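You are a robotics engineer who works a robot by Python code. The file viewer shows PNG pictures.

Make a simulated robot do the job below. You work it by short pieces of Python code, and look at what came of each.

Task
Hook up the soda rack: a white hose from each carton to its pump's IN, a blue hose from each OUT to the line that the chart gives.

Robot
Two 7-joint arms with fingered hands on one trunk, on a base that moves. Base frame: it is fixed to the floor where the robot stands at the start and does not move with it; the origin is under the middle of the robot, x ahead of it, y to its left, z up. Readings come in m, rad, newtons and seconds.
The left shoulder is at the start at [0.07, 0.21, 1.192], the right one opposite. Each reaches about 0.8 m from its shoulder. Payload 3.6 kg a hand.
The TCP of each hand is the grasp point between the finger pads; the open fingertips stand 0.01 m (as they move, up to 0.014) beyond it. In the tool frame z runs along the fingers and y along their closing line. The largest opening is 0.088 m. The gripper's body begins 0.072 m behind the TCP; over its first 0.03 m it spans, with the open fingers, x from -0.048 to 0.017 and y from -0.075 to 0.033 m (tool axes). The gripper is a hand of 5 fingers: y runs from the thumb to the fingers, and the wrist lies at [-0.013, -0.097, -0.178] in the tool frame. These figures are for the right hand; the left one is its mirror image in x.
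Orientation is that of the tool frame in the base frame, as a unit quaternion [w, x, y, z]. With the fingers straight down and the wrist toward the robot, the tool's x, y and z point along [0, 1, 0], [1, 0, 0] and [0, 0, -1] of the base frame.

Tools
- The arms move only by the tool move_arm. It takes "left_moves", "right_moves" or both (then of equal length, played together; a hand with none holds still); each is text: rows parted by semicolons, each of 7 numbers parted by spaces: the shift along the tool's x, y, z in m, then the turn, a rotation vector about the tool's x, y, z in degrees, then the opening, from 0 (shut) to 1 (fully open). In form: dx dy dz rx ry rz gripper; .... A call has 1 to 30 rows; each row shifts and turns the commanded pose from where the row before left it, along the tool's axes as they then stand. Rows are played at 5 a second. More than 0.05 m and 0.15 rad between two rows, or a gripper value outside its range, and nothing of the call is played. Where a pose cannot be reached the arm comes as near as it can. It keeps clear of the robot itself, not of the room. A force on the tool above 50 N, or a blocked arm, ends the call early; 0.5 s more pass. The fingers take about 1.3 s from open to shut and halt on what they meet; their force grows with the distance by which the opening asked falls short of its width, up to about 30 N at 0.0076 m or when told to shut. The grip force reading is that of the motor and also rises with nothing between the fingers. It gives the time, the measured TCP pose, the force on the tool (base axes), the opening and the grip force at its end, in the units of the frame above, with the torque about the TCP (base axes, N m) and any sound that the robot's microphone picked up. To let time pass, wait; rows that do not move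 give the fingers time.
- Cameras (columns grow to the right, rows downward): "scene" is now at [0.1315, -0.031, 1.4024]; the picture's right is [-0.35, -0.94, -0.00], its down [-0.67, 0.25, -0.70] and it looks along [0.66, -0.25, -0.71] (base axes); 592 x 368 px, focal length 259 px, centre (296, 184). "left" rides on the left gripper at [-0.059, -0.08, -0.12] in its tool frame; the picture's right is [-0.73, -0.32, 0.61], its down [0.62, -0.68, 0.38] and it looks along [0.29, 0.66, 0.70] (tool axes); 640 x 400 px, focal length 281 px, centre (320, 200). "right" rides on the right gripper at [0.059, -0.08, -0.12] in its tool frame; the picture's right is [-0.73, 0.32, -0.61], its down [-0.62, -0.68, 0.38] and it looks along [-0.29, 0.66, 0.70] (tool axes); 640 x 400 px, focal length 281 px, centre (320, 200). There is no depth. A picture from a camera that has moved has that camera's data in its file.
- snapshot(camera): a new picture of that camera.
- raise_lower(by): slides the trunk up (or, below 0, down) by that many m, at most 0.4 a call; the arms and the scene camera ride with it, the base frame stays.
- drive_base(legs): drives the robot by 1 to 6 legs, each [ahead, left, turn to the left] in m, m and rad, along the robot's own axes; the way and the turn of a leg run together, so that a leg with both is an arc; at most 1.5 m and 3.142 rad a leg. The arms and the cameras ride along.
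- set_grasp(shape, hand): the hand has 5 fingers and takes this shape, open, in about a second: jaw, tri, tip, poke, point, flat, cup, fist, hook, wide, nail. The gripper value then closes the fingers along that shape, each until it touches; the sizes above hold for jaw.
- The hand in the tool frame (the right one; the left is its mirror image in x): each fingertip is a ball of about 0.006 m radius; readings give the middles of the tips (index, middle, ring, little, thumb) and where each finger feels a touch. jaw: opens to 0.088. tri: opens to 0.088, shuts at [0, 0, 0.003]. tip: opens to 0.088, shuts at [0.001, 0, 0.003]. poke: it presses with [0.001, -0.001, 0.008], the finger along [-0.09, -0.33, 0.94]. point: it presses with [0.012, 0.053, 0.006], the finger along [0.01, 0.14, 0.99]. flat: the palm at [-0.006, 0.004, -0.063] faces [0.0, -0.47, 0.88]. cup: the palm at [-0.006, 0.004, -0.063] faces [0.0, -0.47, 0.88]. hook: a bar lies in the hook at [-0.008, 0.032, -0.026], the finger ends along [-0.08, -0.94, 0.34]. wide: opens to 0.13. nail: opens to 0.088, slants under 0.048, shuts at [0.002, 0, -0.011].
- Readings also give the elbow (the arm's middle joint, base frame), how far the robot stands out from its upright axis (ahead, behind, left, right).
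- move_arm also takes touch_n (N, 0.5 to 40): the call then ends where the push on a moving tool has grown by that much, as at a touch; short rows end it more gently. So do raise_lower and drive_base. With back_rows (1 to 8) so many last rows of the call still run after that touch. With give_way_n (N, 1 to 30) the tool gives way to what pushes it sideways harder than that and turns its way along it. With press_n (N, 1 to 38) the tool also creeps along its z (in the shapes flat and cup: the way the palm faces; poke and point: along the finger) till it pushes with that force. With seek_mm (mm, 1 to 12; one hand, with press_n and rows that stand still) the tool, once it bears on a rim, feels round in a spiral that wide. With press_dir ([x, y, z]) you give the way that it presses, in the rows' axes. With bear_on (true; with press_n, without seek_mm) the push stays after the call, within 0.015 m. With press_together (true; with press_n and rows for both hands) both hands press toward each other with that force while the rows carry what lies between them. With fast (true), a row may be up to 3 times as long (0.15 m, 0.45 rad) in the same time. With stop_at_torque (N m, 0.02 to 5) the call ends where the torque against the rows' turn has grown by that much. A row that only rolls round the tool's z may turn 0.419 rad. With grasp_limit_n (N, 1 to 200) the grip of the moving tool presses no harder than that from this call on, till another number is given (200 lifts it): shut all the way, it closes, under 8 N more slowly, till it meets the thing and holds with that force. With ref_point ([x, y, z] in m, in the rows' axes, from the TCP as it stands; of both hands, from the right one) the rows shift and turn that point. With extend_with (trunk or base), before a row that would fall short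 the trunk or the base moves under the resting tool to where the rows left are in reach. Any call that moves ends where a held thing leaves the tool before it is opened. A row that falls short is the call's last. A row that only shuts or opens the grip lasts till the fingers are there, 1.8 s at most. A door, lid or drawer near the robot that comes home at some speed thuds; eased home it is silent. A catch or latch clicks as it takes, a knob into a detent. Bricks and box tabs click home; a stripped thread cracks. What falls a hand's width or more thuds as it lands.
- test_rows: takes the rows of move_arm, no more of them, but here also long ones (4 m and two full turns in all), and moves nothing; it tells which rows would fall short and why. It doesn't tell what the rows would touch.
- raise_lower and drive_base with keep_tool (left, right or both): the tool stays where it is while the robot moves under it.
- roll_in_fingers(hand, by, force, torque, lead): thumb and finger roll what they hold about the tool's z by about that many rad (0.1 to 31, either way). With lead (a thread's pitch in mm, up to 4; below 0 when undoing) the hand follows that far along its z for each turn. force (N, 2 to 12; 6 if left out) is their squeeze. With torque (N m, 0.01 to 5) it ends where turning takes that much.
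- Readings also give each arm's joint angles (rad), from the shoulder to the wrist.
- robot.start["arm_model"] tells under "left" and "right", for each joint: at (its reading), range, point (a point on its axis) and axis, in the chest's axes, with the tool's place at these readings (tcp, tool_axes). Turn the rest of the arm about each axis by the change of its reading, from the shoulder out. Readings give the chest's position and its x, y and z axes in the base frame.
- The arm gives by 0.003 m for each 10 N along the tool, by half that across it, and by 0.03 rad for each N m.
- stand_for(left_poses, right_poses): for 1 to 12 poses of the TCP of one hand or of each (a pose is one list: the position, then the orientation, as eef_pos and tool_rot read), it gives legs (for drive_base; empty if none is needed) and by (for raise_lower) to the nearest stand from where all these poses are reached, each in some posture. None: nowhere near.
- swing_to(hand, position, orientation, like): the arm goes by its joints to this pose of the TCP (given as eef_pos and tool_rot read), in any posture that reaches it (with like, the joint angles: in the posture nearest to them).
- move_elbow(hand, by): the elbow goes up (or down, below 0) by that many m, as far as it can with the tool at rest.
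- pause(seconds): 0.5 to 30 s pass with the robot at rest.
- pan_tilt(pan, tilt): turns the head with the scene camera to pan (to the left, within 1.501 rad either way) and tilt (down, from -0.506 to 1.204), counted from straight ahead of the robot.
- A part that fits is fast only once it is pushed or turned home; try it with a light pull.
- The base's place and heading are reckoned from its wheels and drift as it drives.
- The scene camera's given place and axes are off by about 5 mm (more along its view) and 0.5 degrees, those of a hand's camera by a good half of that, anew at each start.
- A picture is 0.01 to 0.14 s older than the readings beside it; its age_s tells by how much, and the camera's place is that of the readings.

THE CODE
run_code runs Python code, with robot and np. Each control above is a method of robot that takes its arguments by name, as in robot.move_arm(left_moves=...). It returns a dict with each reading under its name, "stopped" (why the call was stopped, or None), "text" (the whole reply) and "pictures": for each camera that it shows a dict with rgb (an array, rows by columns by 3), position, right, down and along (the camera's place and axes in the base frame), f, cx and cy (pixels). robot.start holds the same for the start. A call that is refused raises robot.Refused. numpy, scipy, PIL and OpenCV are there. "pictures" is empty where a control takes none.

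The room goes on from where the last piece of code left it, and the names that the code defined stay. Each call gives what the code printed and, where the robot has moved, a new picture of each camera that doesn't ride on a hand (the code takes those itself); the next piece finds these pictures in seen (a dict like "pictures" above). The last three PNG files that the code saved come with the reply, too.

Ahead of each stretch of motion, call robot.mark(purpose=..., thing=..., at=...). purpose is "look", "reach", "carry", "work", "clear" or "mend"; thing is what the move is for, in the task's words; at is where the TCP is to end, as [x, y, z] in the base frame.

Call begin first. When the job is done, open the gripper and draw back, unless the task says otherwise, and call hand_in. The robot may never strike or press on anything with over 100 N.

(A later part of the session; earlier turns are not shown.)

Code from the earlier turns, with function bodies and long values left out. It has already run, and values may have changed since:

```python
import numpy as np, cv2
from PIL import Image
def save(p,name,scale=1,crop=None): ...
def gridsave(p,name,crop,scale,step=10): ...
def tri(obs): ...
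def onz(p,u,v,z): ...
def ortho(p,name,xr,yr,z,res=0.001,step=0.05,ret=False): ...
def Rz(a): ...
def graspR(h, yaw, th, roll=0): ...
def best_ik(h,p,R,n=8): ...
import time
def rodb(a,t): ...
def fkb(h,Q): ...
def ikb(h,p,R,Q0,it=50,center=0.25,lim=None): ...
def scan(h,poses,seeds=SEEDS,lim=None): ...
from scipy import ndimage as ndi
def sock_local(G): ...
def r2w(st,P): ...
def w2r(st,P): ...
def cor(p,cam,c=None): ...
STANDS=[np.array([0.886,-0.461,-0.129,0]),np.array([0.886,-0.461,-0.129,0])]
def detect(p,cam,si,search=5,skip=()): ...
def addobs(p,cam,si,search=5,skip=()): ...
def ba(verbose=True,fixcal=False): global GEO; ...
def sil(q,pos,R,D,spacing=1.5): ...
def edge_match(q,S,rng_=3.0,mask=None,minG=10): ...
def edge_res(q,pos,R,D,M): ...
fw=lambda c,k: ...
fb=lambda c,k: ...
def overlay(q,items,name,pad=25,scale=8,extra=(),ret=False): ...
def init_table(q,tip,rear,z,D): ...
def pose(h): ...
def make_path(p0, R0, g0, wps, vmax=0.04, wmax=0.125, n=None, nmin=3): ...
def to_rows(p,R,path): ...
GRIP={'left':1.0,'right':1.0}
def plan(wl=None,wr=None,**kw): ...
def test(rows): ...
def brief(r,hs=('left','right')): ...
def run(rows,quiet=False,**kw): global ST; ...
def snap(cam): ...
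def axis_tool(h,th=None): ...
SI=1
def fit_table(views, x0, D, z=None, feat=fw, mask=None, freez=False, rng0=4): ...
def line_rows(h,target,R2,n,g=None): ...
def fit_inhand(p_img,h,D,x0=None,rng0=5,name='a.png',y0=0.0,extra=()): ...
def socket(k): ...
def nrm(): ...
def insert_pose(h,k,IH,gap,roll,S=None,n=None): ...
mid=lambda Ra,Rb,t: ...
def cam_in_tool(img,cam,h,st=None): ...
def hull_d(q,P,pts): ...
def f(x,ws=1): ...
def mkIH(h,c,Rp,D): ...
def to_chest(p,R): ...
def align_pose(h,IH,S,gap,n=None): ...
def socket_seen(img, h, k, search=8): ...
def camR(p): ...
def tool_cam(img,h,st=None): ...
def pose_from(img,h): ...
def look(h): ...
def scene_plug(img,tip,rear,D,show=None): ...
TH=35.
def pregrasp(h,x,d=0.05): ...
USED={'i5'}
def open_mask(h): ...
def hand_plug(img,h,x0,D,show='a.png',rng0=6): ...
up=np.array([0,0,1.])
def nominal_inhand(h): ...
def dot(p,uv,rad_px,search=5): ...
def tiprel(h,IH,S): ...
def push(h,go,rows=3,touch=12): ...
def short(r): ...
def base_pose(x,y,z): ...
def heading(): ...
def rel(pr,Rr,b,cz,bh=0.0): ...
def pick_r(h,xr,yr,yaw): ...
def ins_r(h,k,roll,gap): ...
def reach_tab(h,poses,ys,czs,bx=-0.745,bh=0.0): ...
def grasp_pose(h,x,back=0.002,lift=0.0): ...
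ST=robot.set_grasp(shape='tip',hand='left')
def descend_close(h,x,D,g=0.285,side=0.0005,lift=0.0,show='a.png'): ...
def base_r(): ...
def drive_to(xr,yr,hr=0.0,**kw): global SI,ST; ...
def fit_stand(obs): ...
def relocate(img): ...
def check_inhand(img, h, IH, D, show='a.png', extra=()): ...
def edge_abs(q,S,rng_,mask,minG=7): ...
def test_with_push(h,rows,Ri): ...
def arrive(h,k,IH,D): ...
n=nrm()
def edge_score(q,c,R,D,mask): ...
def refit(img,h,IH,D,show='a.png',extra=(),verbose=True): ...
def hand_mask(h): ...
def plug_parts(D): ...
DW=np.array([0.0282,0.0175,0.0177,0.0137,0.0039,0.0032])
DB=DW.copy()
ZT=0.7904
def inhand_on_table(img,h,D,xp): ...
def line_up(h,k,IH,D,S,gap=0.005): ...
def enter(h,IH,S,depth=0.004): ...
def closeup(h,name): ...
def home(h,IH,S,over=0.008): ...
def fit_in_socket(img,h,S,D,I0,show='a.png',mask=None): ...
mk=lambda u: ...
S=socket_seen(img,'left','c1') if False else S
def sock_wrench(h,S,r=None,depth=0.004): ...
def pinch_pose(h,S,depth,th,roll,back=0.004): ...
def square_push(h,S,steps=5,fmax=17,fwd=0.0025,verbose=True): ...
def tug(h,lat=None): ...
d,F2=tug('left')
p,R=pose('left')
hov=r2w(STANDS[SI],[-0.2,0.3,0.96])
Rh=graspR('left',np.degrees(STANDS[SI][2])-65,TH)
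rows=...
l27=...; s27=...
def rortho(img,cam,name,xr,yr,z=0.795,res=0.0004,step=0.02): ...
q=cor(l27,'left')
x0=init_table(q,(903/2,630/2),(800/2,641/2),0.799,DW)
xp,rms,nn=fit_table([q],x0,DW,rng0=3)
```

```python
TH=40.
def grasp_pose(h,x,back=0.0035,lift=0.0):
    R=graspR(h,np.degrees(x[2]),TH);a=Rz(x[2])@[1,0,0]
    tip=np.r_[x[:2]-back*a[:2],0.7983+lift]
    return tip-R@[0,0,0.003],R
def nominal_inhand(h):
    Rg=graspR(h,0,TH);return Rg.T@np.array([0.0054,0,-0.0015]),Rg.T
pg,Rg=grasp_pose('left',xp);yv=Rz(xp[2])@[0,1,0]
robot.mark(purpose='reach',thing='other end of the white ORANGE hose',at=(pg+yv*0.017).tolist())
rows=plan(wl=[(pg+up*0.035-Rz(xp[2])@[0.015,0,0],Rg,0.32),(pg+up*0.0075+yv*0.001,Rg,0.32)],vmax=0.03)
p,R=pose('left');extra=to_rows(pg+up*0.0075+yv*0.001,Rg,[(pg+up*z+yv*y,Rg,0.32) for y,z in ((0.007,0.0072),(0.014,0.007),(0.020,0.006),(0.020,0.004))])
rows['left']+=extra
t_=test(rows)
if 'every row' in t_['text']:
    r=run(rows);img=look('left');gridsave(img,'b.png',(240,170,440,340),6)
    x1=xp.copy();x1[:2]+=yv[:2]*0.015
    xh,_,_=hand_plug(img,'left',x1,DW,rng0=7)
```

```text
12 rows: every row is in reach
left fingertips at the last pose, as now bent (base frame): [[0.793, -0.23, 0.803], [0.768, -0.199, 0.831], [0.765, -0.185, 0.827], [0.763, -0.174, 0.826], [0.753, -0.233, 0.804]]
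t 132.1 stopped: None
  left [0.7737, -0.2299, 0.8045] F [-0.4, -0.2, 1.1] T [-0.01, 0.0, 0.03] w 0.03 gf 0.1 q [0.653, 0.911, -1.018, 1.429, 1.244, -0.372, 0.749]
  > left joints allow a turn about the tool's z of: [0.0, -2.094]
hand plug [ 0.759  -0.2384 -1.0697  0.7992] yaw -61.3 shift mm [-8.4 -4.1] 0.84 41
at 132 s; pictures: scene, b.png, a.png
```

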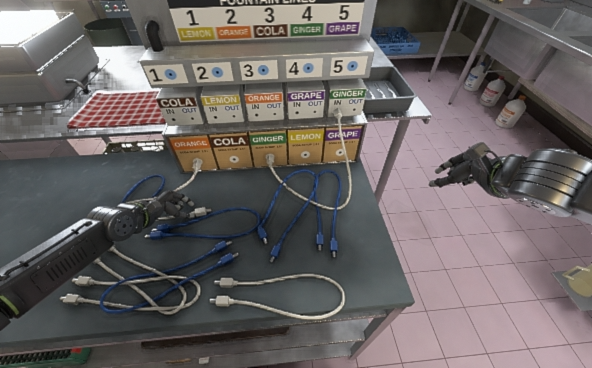

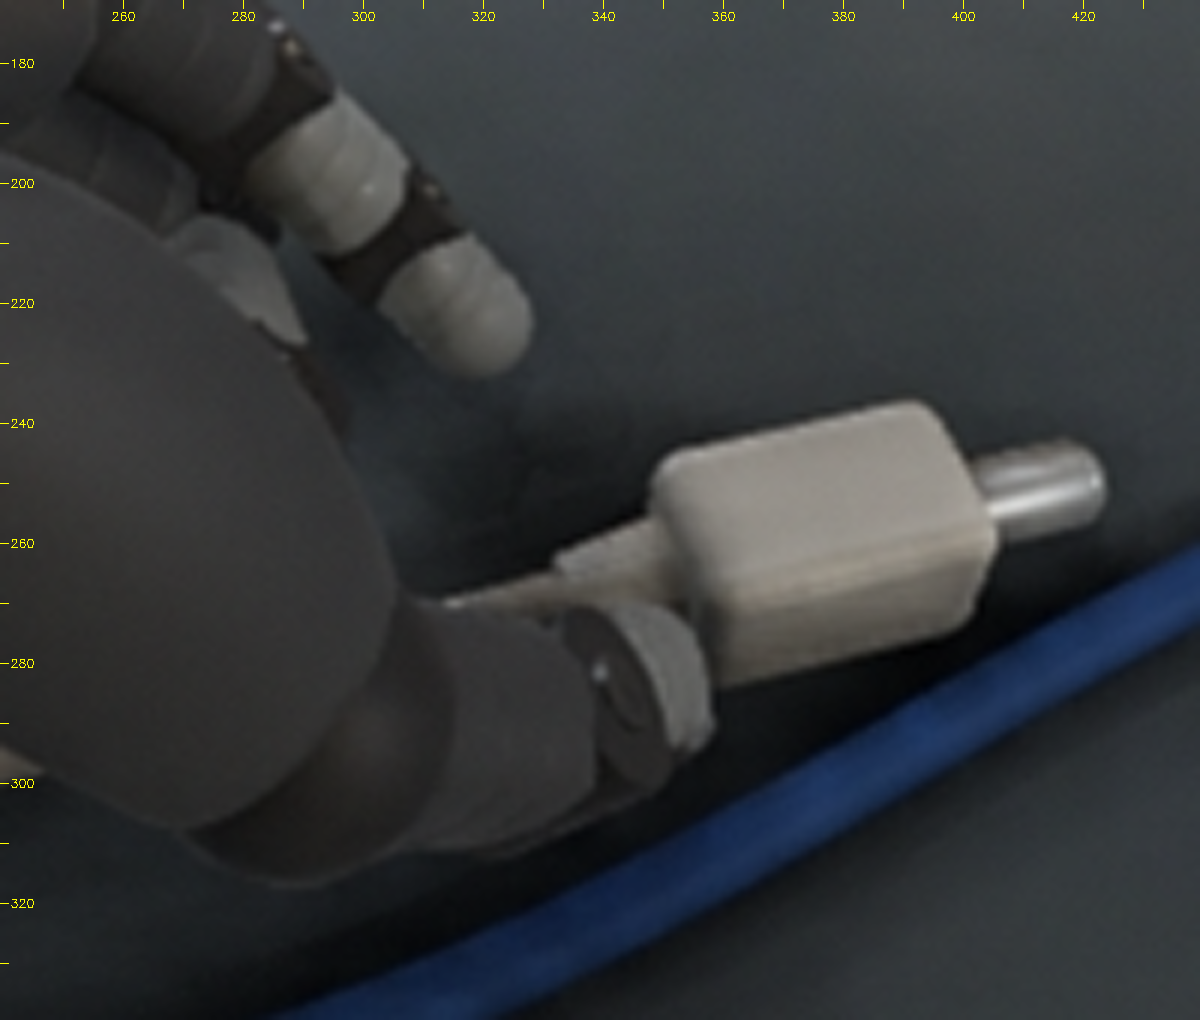

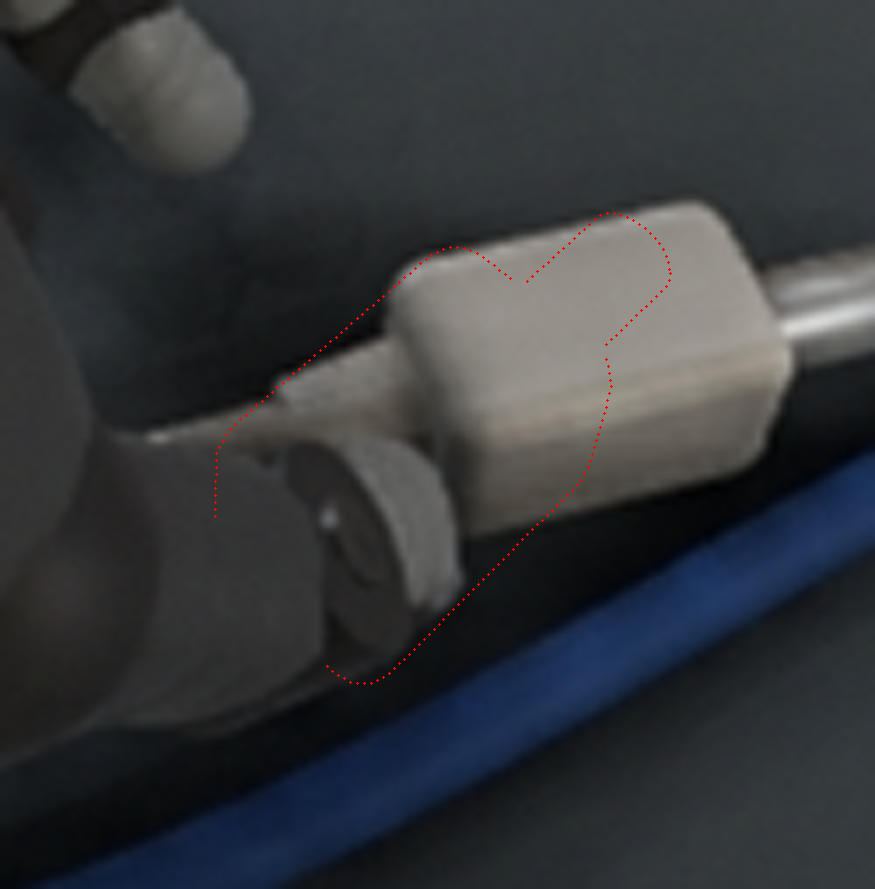

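```python
def plug_at(img,cam,tip,rear,D,show='a.png',rng0=3,mask=None):
    q=cor(img,cam);q['mask']=mask;x0=init_table(q,tip,rear,ZT+D[2]/2,D)
    x,rms,nn=fit_table([q],x0,D,feat=fw if D is DW else fb,rng0=rng0)
    print('plug',x.round(4),'rack frame',w2r(STANDS[SI],x[[0,1,3]]).round(3),'yaw_r',round(np.degrees(x[2]-STANDS[SI][2]),1),rms,nn)
    if show:overlay(q,[(x[[0,1,3]],Rz(x[2]),D)],show,40,6 if cam!='scene' else 12)
    return x
xh=plug_at(img,'left',(422,250),(335,268),DW,mask=lambda u:u[0]<360 and u[1]>268,rng0=5)
q=cor(img,'left')
for u,v in ((436,268),(400,287),(365,307),(330,326)):
    print(Rz(xh[2]).T@(onz(q,u,v,0.794)-xh[[0,1,3]]))
p,R=pose('left');print('tips',[Rz(xh[2]).T@(p+R@np.array(t)-xh[[0,1,3]]) for t in np.array(ST['left_fingertips'])[[0,4]]])
```

```text
plug [ 0.763  -0.2537 -1.5771  0.7992] rack frame [-0.165  0.201  0.799] yaw_r -82.3 0.25 115
[ 0.033  -0.0102 -0.0052]
[ 0.0083 -0.0155 -0.0052]
[-0.0136 -0.0209 -0.0052]
[-0.0333 -0.0254 -0.0052]
tips [array([-0.0239,  0.0296,  0.0032]), array([-0.0209, -0.0112,  0.0053])]
at 132 s; pictures: a.png
```

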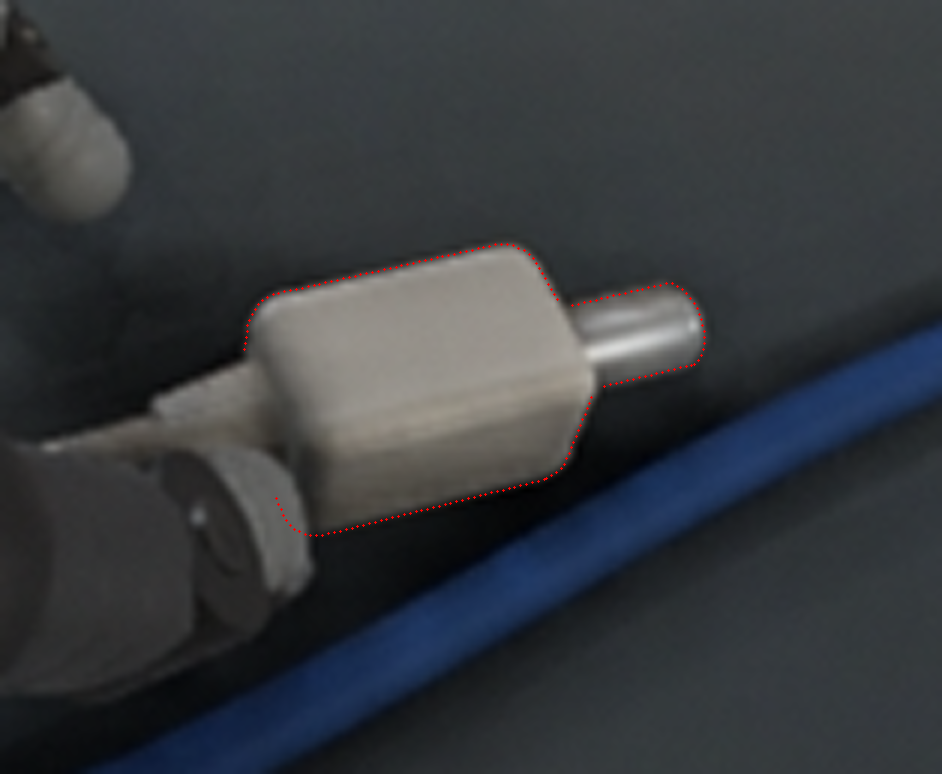

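```python
pg,Rg=grasp_pose('left',xh);Rx=Rz(xh[2]);p,R=pose('left');e=Rx.T@(p-pg);print(e)
path=[(pg+Rx@np.array(v),Rg,g) for v,g in (([e[0]-0.001,e[1]-0.001,0.001],0.32),([e[0]-0.001,0.002,0.0003],0.32),([e[0]*0.55,0.001,0.0003],0.32),([e[0]*0.15,0.001,0.0003],0.32),([0,0.001,0],0.32))]
r=run({'left':to_rows(p,R,path)});img=look('left');gridsave(img,'b.png',(240,170,440,340),6)
xh2,_,_=hand_plug(img,'left',xh,DW,rng0=5)
p,R=pose('left');print('tips',[Rz(xh2[2]).T@(p+R@np.array(t)-xh2[[0,1,3]]) for t in np.array(ST['left_fingertips'])[[0,4]]])
```

```text
[-0.0192  0.0098  0.0045]
t 133.5 stopped: None
  left [0.7656, -0.2479, 0.8003] F [0.7, -0.1, -0.1] T [-0.01, 0.02, 0.0] w 0.03 gf 0.1 q [0.696, 0.897, -1.086, 1.422, 1.356, -0.368, 0.632]
  > left joints allow a turn about the tool's z of: [0.0, 0.0]
hand plug [ 0.7609 -0.2555 -1.5805  0.7992] yaw -90.6 shift mm [-2.1 -1.7] 0.29 86
tips [array([-0.0056,  0.0229, -0.0012]), array([-0.0063, -0.0179,  0.0006])]
at 134 s; pictures: scene, b.png, a.png
```

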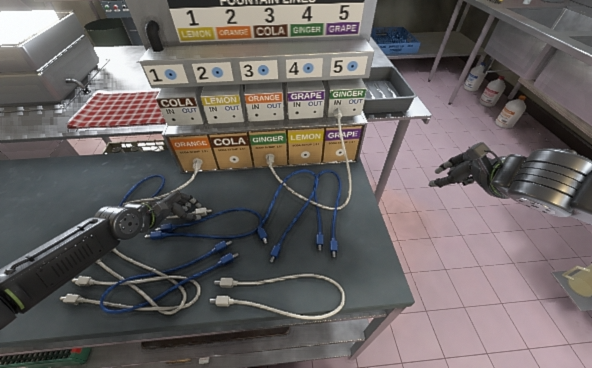

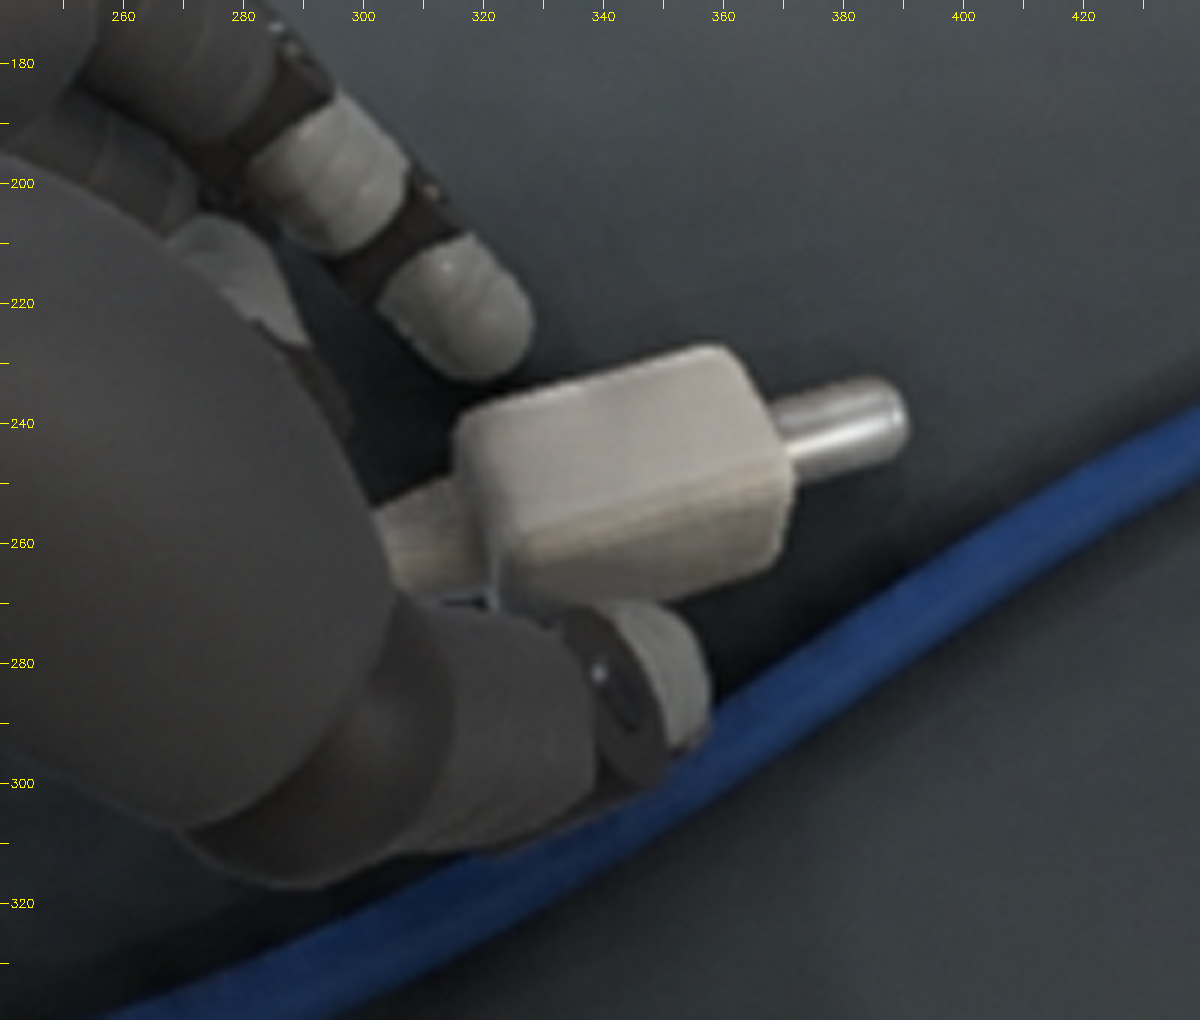

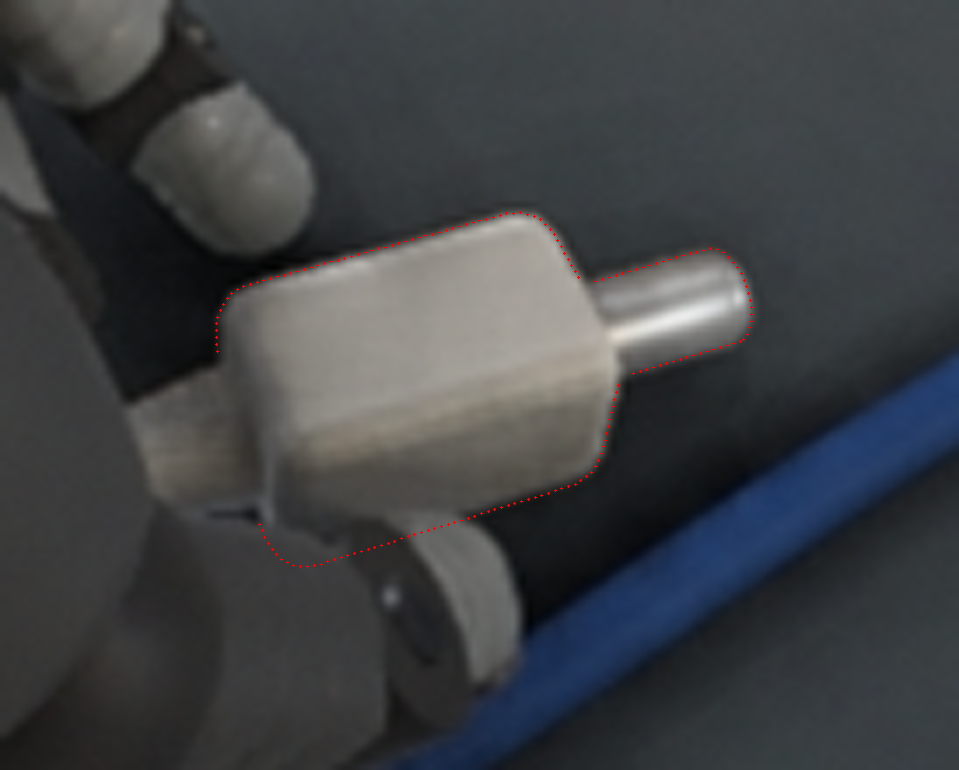

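```python
def close_on(h,x,D,show='b.png'):
    r=run({h:['0 0 0 0 0 0 0']},quiet=True);print('closed: w',r[h+'_gripper_width'],'gf',r[h+'_grip_force'],r.get(h+'_touch'),np.array(r[h+'_fingertips'])[[0,4]].tolist())
    img=look(h);IH=inhand_on_table(img,h,D,x);IH['img']=img
    overlay(tool_cam(img,h),[(IH['c'],IH['R'],D)],show,30,6);return IH
IH=close_on('left',xh2,DW)
p,R=pose('left');n=nrm()
for roll in (40,50,60):
    pi,Ri=insert_pose('left','i3',IH,0.010,roll)
    rows=plan(wl=[(p+up*0.06,R,0),(pi-n*0.06-up*0.01,mid(R,Ri,0.85),0),(pi,Ri,0)],vmax=0.035)
    ok=test_with_push('left',rows,Ri)
    Q,M=scan('left',[to_chest(pi+n*0.04,Ri)]);print(roll,M,Q)
```

```text
closed: w 0.0094 gf 30.3 [[-0.0008, 0.0081, 0.0024], None, None, None, [-0.0004, -0.0094, 0.0025]] [[-0.001, 0.011, 0.0039], [0.0001, -0.0118, 0.0021]]
on table: offset mm [ 2.3 -0.5  0.1] rot [ 0.2  0.  -4.6] 0.25 75
17 rows: every row is in reach
40 [0.3084] [[ 1.5745 -0.0571 -1.8206  0.4916 -1.7117  1.1053 -0.4325]]
17 rows: every row is in reach
50 [0.3939] [[ 1.568   0.0572 -1.7651  0.6246 -1.6443  1.0198 -0.3957]]
18 rows: every row is in reach
60 [0.4732] [[ 1.5304  0.1456 -1.6756  0.7009 -1.5889  0.9405 -0.4056]]
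at 135 s; pictures: scene, b.png
```

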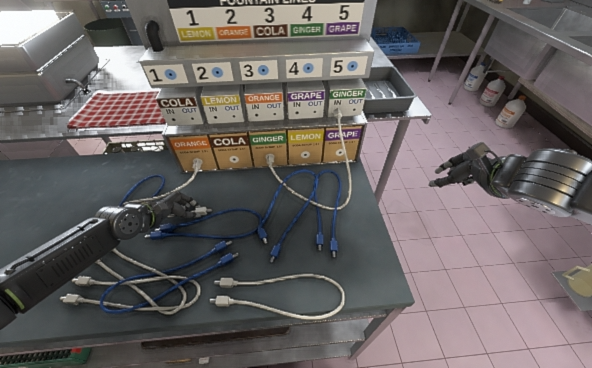

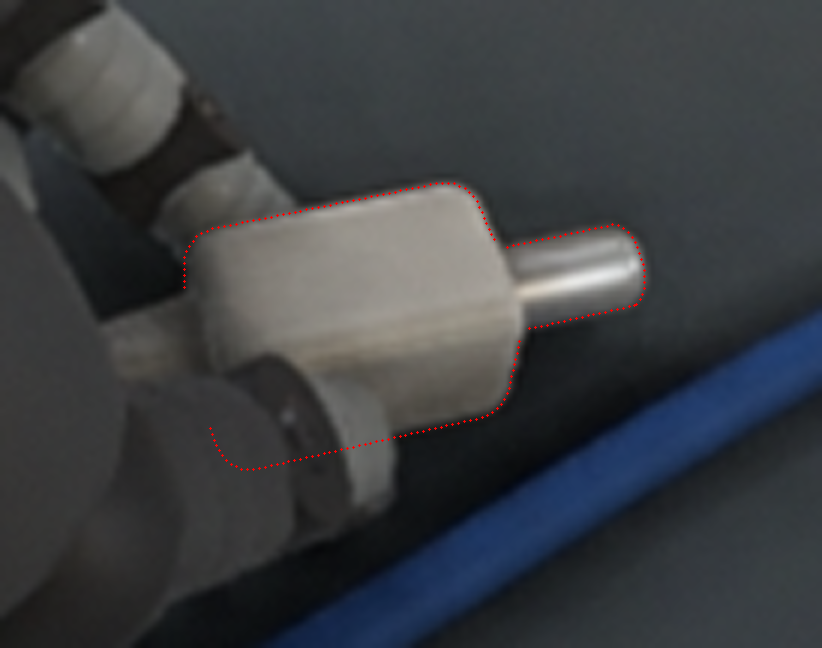

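```python
def carry(h,k,IH,roll,via,gap=0.010,vmax=0.035,thing='',**kw):
    n=nrm();p,R=pose(h);I0=mkIH(h,IH['c'],nominal_inhand(h)[1],DW)
    pi,Ri=insert_pose(h,k,I0,gap,roll)
    W=via(p,R,pi,Ri)+[(pi,Ri,0)];rows=plan(**{'w'+h[0]:W},vmax=vmax)
    if not test_with_push(h,rows,Ri): return None
    robot.mark(purpose='carry',thing=thing,at=(pi+n*(gap+0.014)).tolist())
    r=run(rows,quiet=True,**kw);short(r);print('carried',r['stopped'],'F',r[h+'_contact_force'],'w',r[h+'_gripper_width'],'q',r[h+'_joint angles'],np.array(r[h+'_fingertips'])[[0,4]].tolist(),[l for l in r['text'].split('\n') if 'heard' in l]);return r
def watch(h,n=4,dt=0.35):
    ims=[]
    for i in range(n):
        ims.append(look(h));time.sleep(dt)
    sl=(slice(220,275),slice(245,335) if h=='right' else slice(305,395))
    g=[im['rgb'][sl].astype(float).mean(2) for im in ims];print('frame diffs',[round(float(np.abs(ndi.gaussian_filter(a-g[-1],1)).mean()),2) for a in g[:-1]]);return ims
r=carry('left','i3',IH,50,lambda p,R,pi,Ri:[(p+up*0.06,R,0),(pi-n*0.06-up*0.01,mid(R,Ri,0.85),0)],thing='white hose to the ORANGE pump IN')
ims=watch('left');img=ims[-1]
print(list(addobs(img,'left',SI,9,skip=USED)));ba(False);S=socket_seen(img,'left','i3');p,R=pose('left')
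I1=refit(ims[0],'left',IH,DW,show=None,verbose=False);I2=refit(img,'left',IH,DW,extra=[R.T@(S-p)]);print(I1['rot'],I2['rot'],tiprel('left',I2,S))
```

```text
17 rows: every row is in reach
carried None F [0.0, -1.0, 0.2] w 0.0094 q [1.175, 0.202, -0.962, 1.127, 0.691, -1.358, 2.768] [[-0.0017, 0.012, 0.0037], [0.0078, -0.0083, -0.0004]] []
frame diffs [28.01, 24.31, 24.3]
['c2', 'i2', 'o2', 'i3', 'o3']
socket shift mm [-0.3 -1.1  0.3]
    -5.52 [-0.3  0.2 -0.3] [3.2 1.3 5.2] 47 0.68 tip moved [-0.5  3.2 -1. ]
    -5.47 [-0.3  0.  -0.6] [3.2 0.7 5.9] 45 0.66 tip moved [-0.5  3.5 -0.9]
    -5.46 [-0.2  0.1 -0.4] [3.4 1.4 5.7] 48 0.69 tip moved [-0.4  3.4 -1.1]
[  5.819    6.424  -18.0464] [3.1926 1.3055 5.2065] [-9.3291 -0.3865 -1.5645]
at 143 s; pictures: scene, a.png
```

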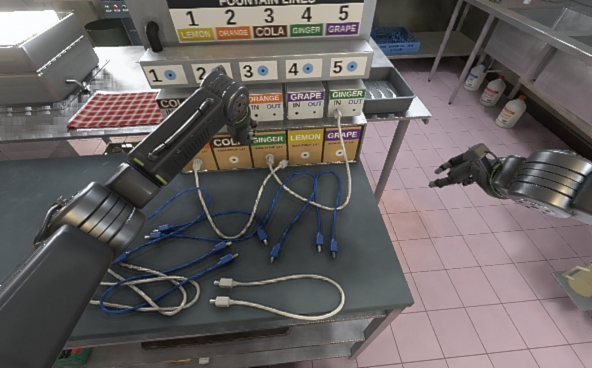

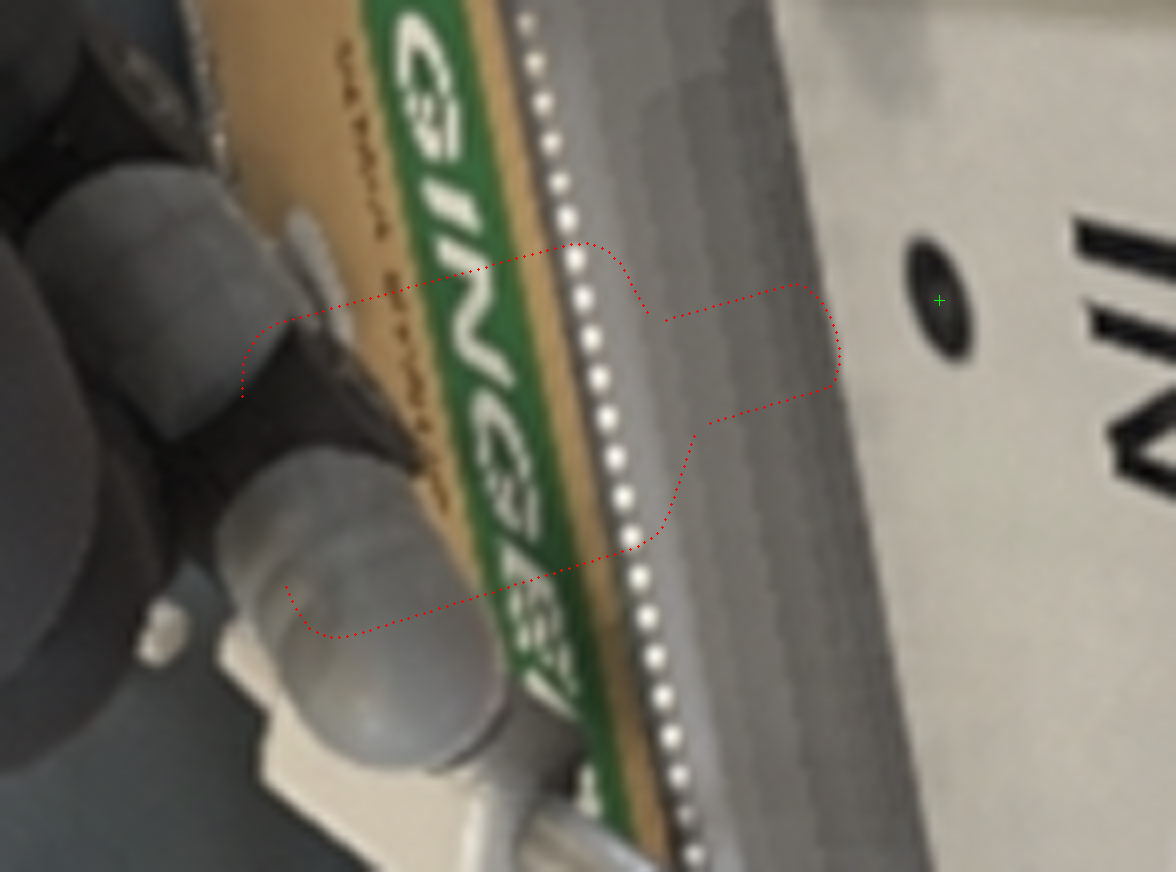

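```python
s28=snap('scene');gridsave(s28,'a.png',(130,90,370,290),6);l28=look('left');save(l28,'b.png',2)
Image.fromarray(np.vstack([np.hstack([cv2.resize(im['rgb'][190:310,270:420],None,fx=4,fy=4,interpolation=cv2.INTER_CUBIC) for im in ims[i:i+2]]) for i in (0,2)])).save('c.png')
```

```text
at 145 s; pictures: a.png, b.png, c.png
```

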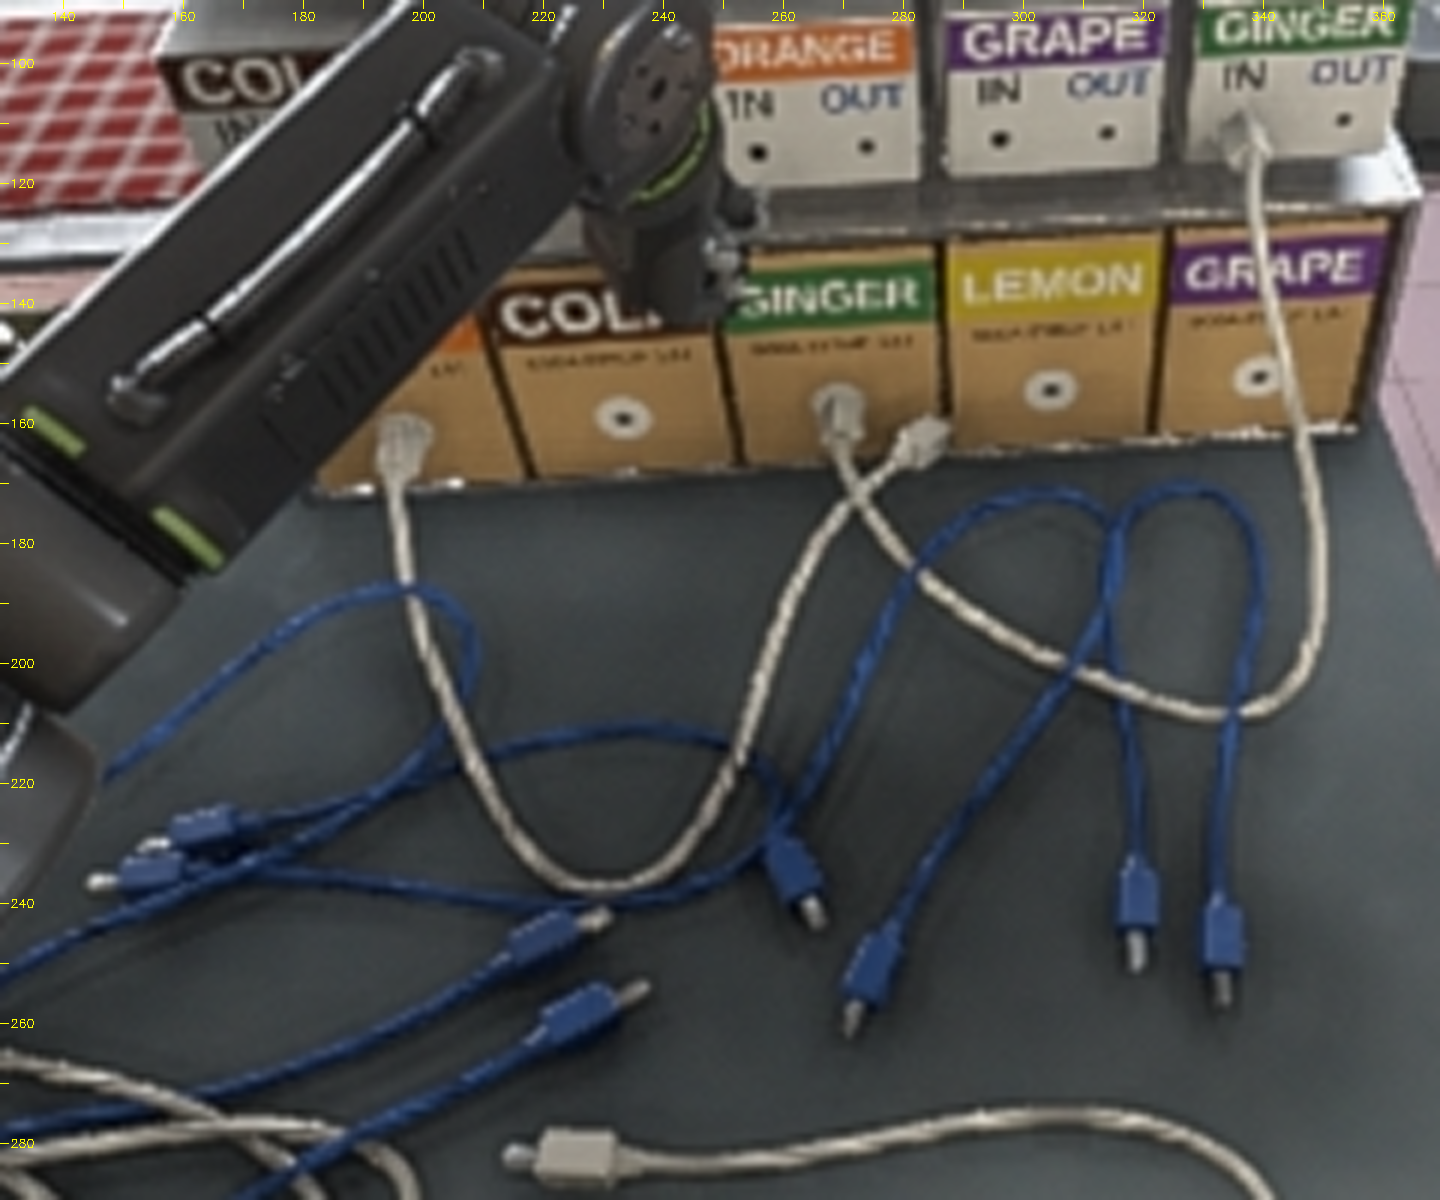

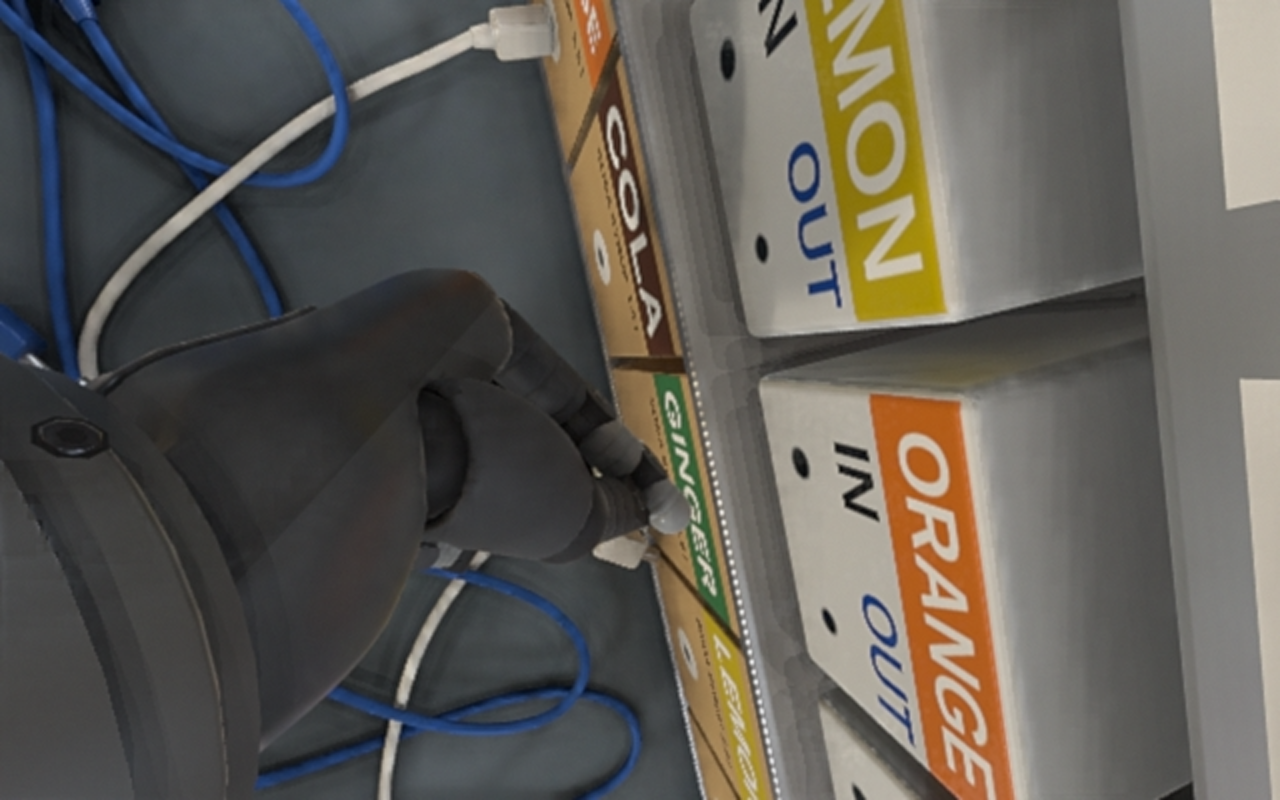

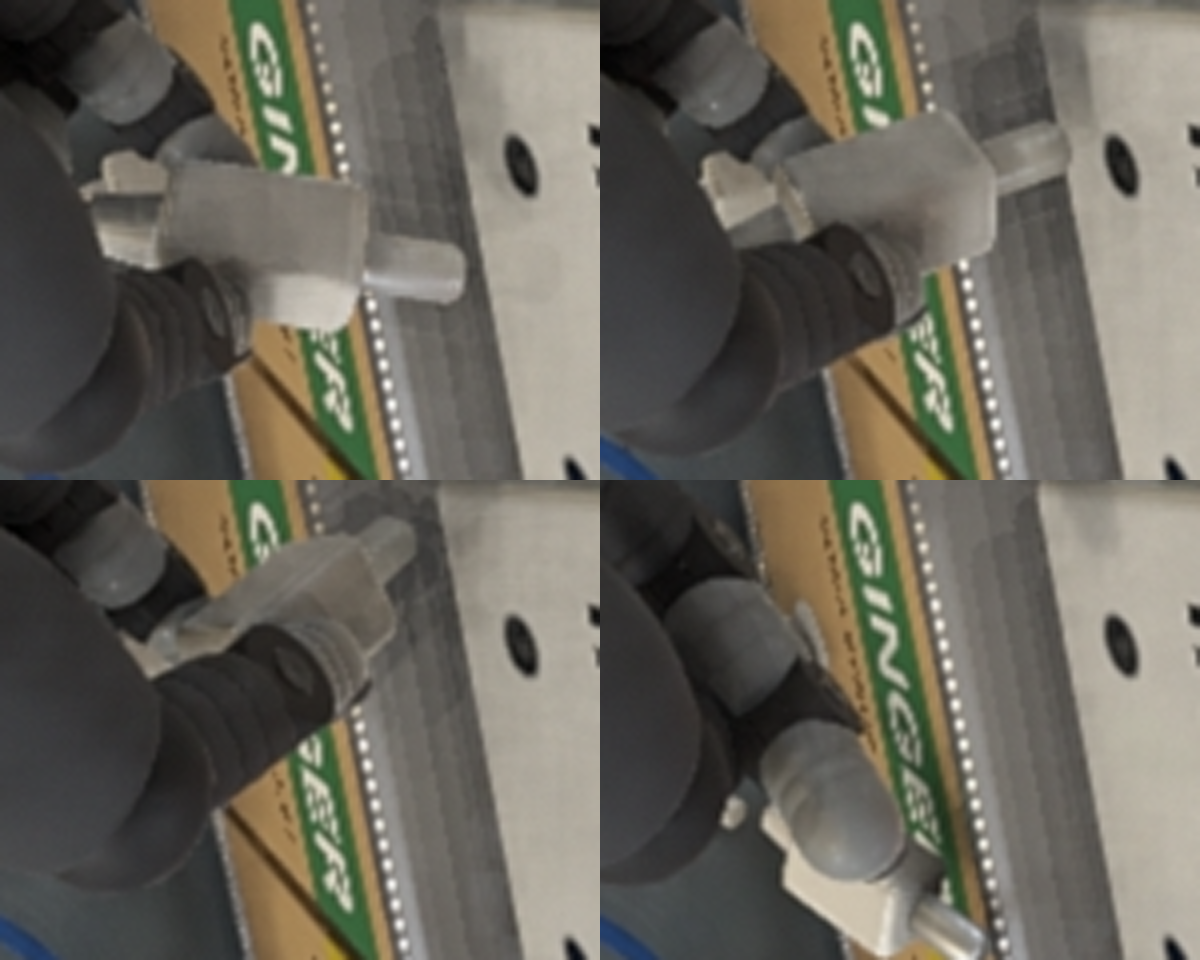

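```python
r28=look('right');save(r28,'a.png',2)
qs=cor(s28,'scene');ql=cor(l28,'left');qr=cor(r28,'right')
Sx=lambda X,Y:(qs,130+X/6,90+Y/6)
X,e=tri([Sx(920,442),(ql,620/2,548/2)]);print(w2r(STANDS[SI],X),e)
for X_,Y_ in ((920,442),(858,495),(815,555),(785,615),(760,700),(735,770),(690,845),(605,886),(520,845),(450,720),(410,590)):
    print((X_,Y_),[w2r(STANDS[SI],onz(*Sx(X_,Y_),z)).round(3) for z in (0.795,0.81,0.825)])
```

```text
[-0.024  -0.0426  0.8315] [array([ 0.5, -0.4]), array([-1. , -1.4])]
(920, 442) [array([ 0.013, -0.042,  0.795]), array([-0.003, -0.041,  0.81 ]), array([-0.019, -0.041,  0.825])]
(858, 495) [array([-0.025, -0.006,  0.795]), array([-0.04 , -0.007,  0.81 ]), array([-0.055, -0.007,  0.825])]
(815, 555) [array([-0.066,  0.017,  0.795]), array([-0.08 ,  0.016,  0.81 ]), array([-0.094,  0.015,  0.825])]
(785, 615) [array([-0.105,  0.033,  0.795]), array([-0.118,  0.031,  0.81 ]), array([-0.131,  0.03 ,  0.825])]
(760, 700) [array([-0.157,  0.045,  0.795]), array([-0.169,  0.043,  0.81 ]), array([-0.18 ,  0.041,  0.825])]
(735, 770) [array([-0.196,  0.056,  0.795]), array([-0.207,  0.054,  0.81 ]), array([-0.217,  0.051,  0.825])]
(690, 845) [array([-0.235,  0.075,  0.795]), array([-0.244,  0.072,  0.81 ]), array([-0.254,  0.069,  0.825])]
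(605, 886) [array([-0.252,  0.111,  0.795]), array([-0.261,  0.107,  0.81 ]), array([-0.27 ,  0.104,  0.825])]
(520, 845) [array([-0.228,  0.15 ,  0.795]), array([-0.237,  0.145,  0.81 ]), array([-0.247,  0.141,  0.825])]
(450, 720) [array([-0.155,  0.191,  0.795]), array([-0.167,  0.185,  0.81 ]), array([-0.178,  0.179,  0.825])]
(410, 590) [array([-0.07 ,  0.222,  0.795]), array([-0.084,  0.216,  0.81 ]), array([-0.098,  0.21 ,  0.825])]
at 145 s; pictures: a.png
```

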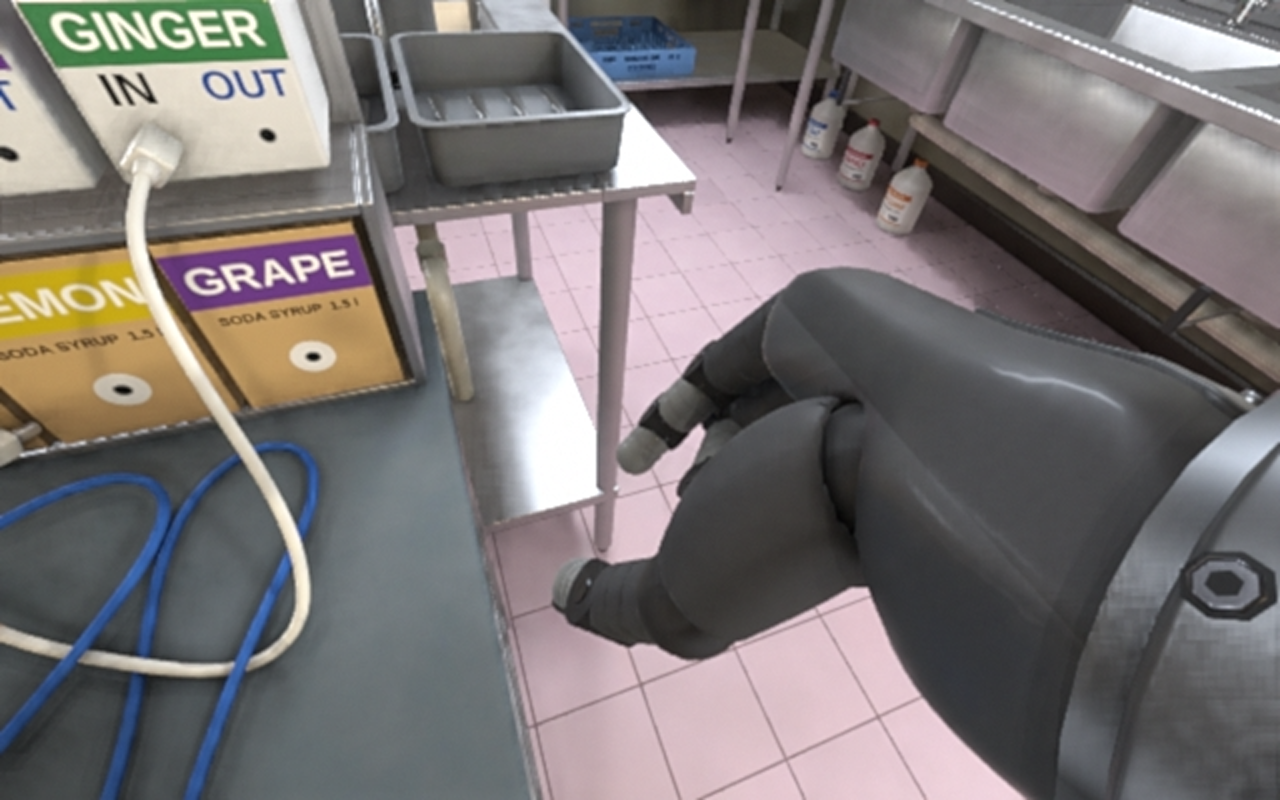

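```python
yawr=np.degrees(STANDS[SI][2]);Rh=graspR('left',yawr-24,TH)
ph=r2w(STANDS[SI],[-0.118,0.029,0.815])
robot.mark(purpose='mend',thing='white ORANGE hose whose plug slipped',at=ph.tolist())
p,R=pose('left');n=nrm()
rows=plan(wl=[(p-n*0.06,mid(R,Rh,0.3),0.25),(ph-Rh[:,2]*0.05,Rh,0.25)],vmax=0.03);t_=test(rows)
if 'every row' in t_['text']:
    r=run(rows,grasp_limit_n=10);l29=look('left');s29=snap('scene');save(l29,'a.png',2)
```

```text
10 rows: left hand would fall short: row 8, 10 (row 8: joint 6, 7 at its end (1 is at the shoulder); short by 0.012 m and 0.052 rad; another posture of the arm reaches the last pose; with extend_with the robot looks for a place from which the rows are in reach)
left fingertips at the last pose, as now bent (base frame): [[0.755, -0.42, 0.855], [0.73, -0.399, 0.879], [0.715, -0.393, 0.876], [0.705, -0.388, 0.873], [0.755, -0.408, 0.849]]
at 145 s; pictures: scene
```

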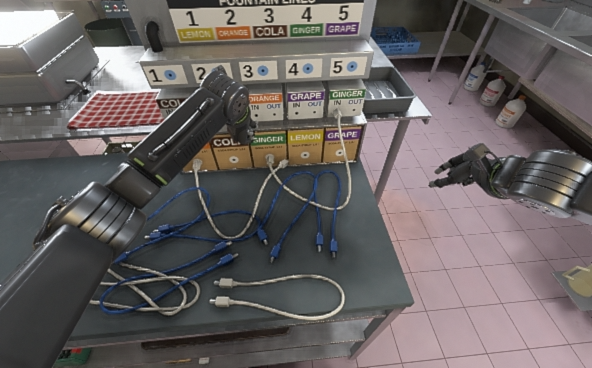

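```python
import inspect, time
S0=snap('scene'); save(S0,'a.png',scale=2)
L0=look('left'); save(L0,'b.png',scale=2)
rortho(S0,'scene','c.png',(-0.46,0.02),(-0.3,0.5),z=0.80,res=0.0007,step=0.05)
print(DW,DB)
```

```text
[0.0282 0.0175 0.0177 0.0137 0.0039 0.0032] [0.0282 0.0175 0.0177 0.0137 0.0029 0.0032]
at 145 s; pictures: a.png, b.png, c.png
```

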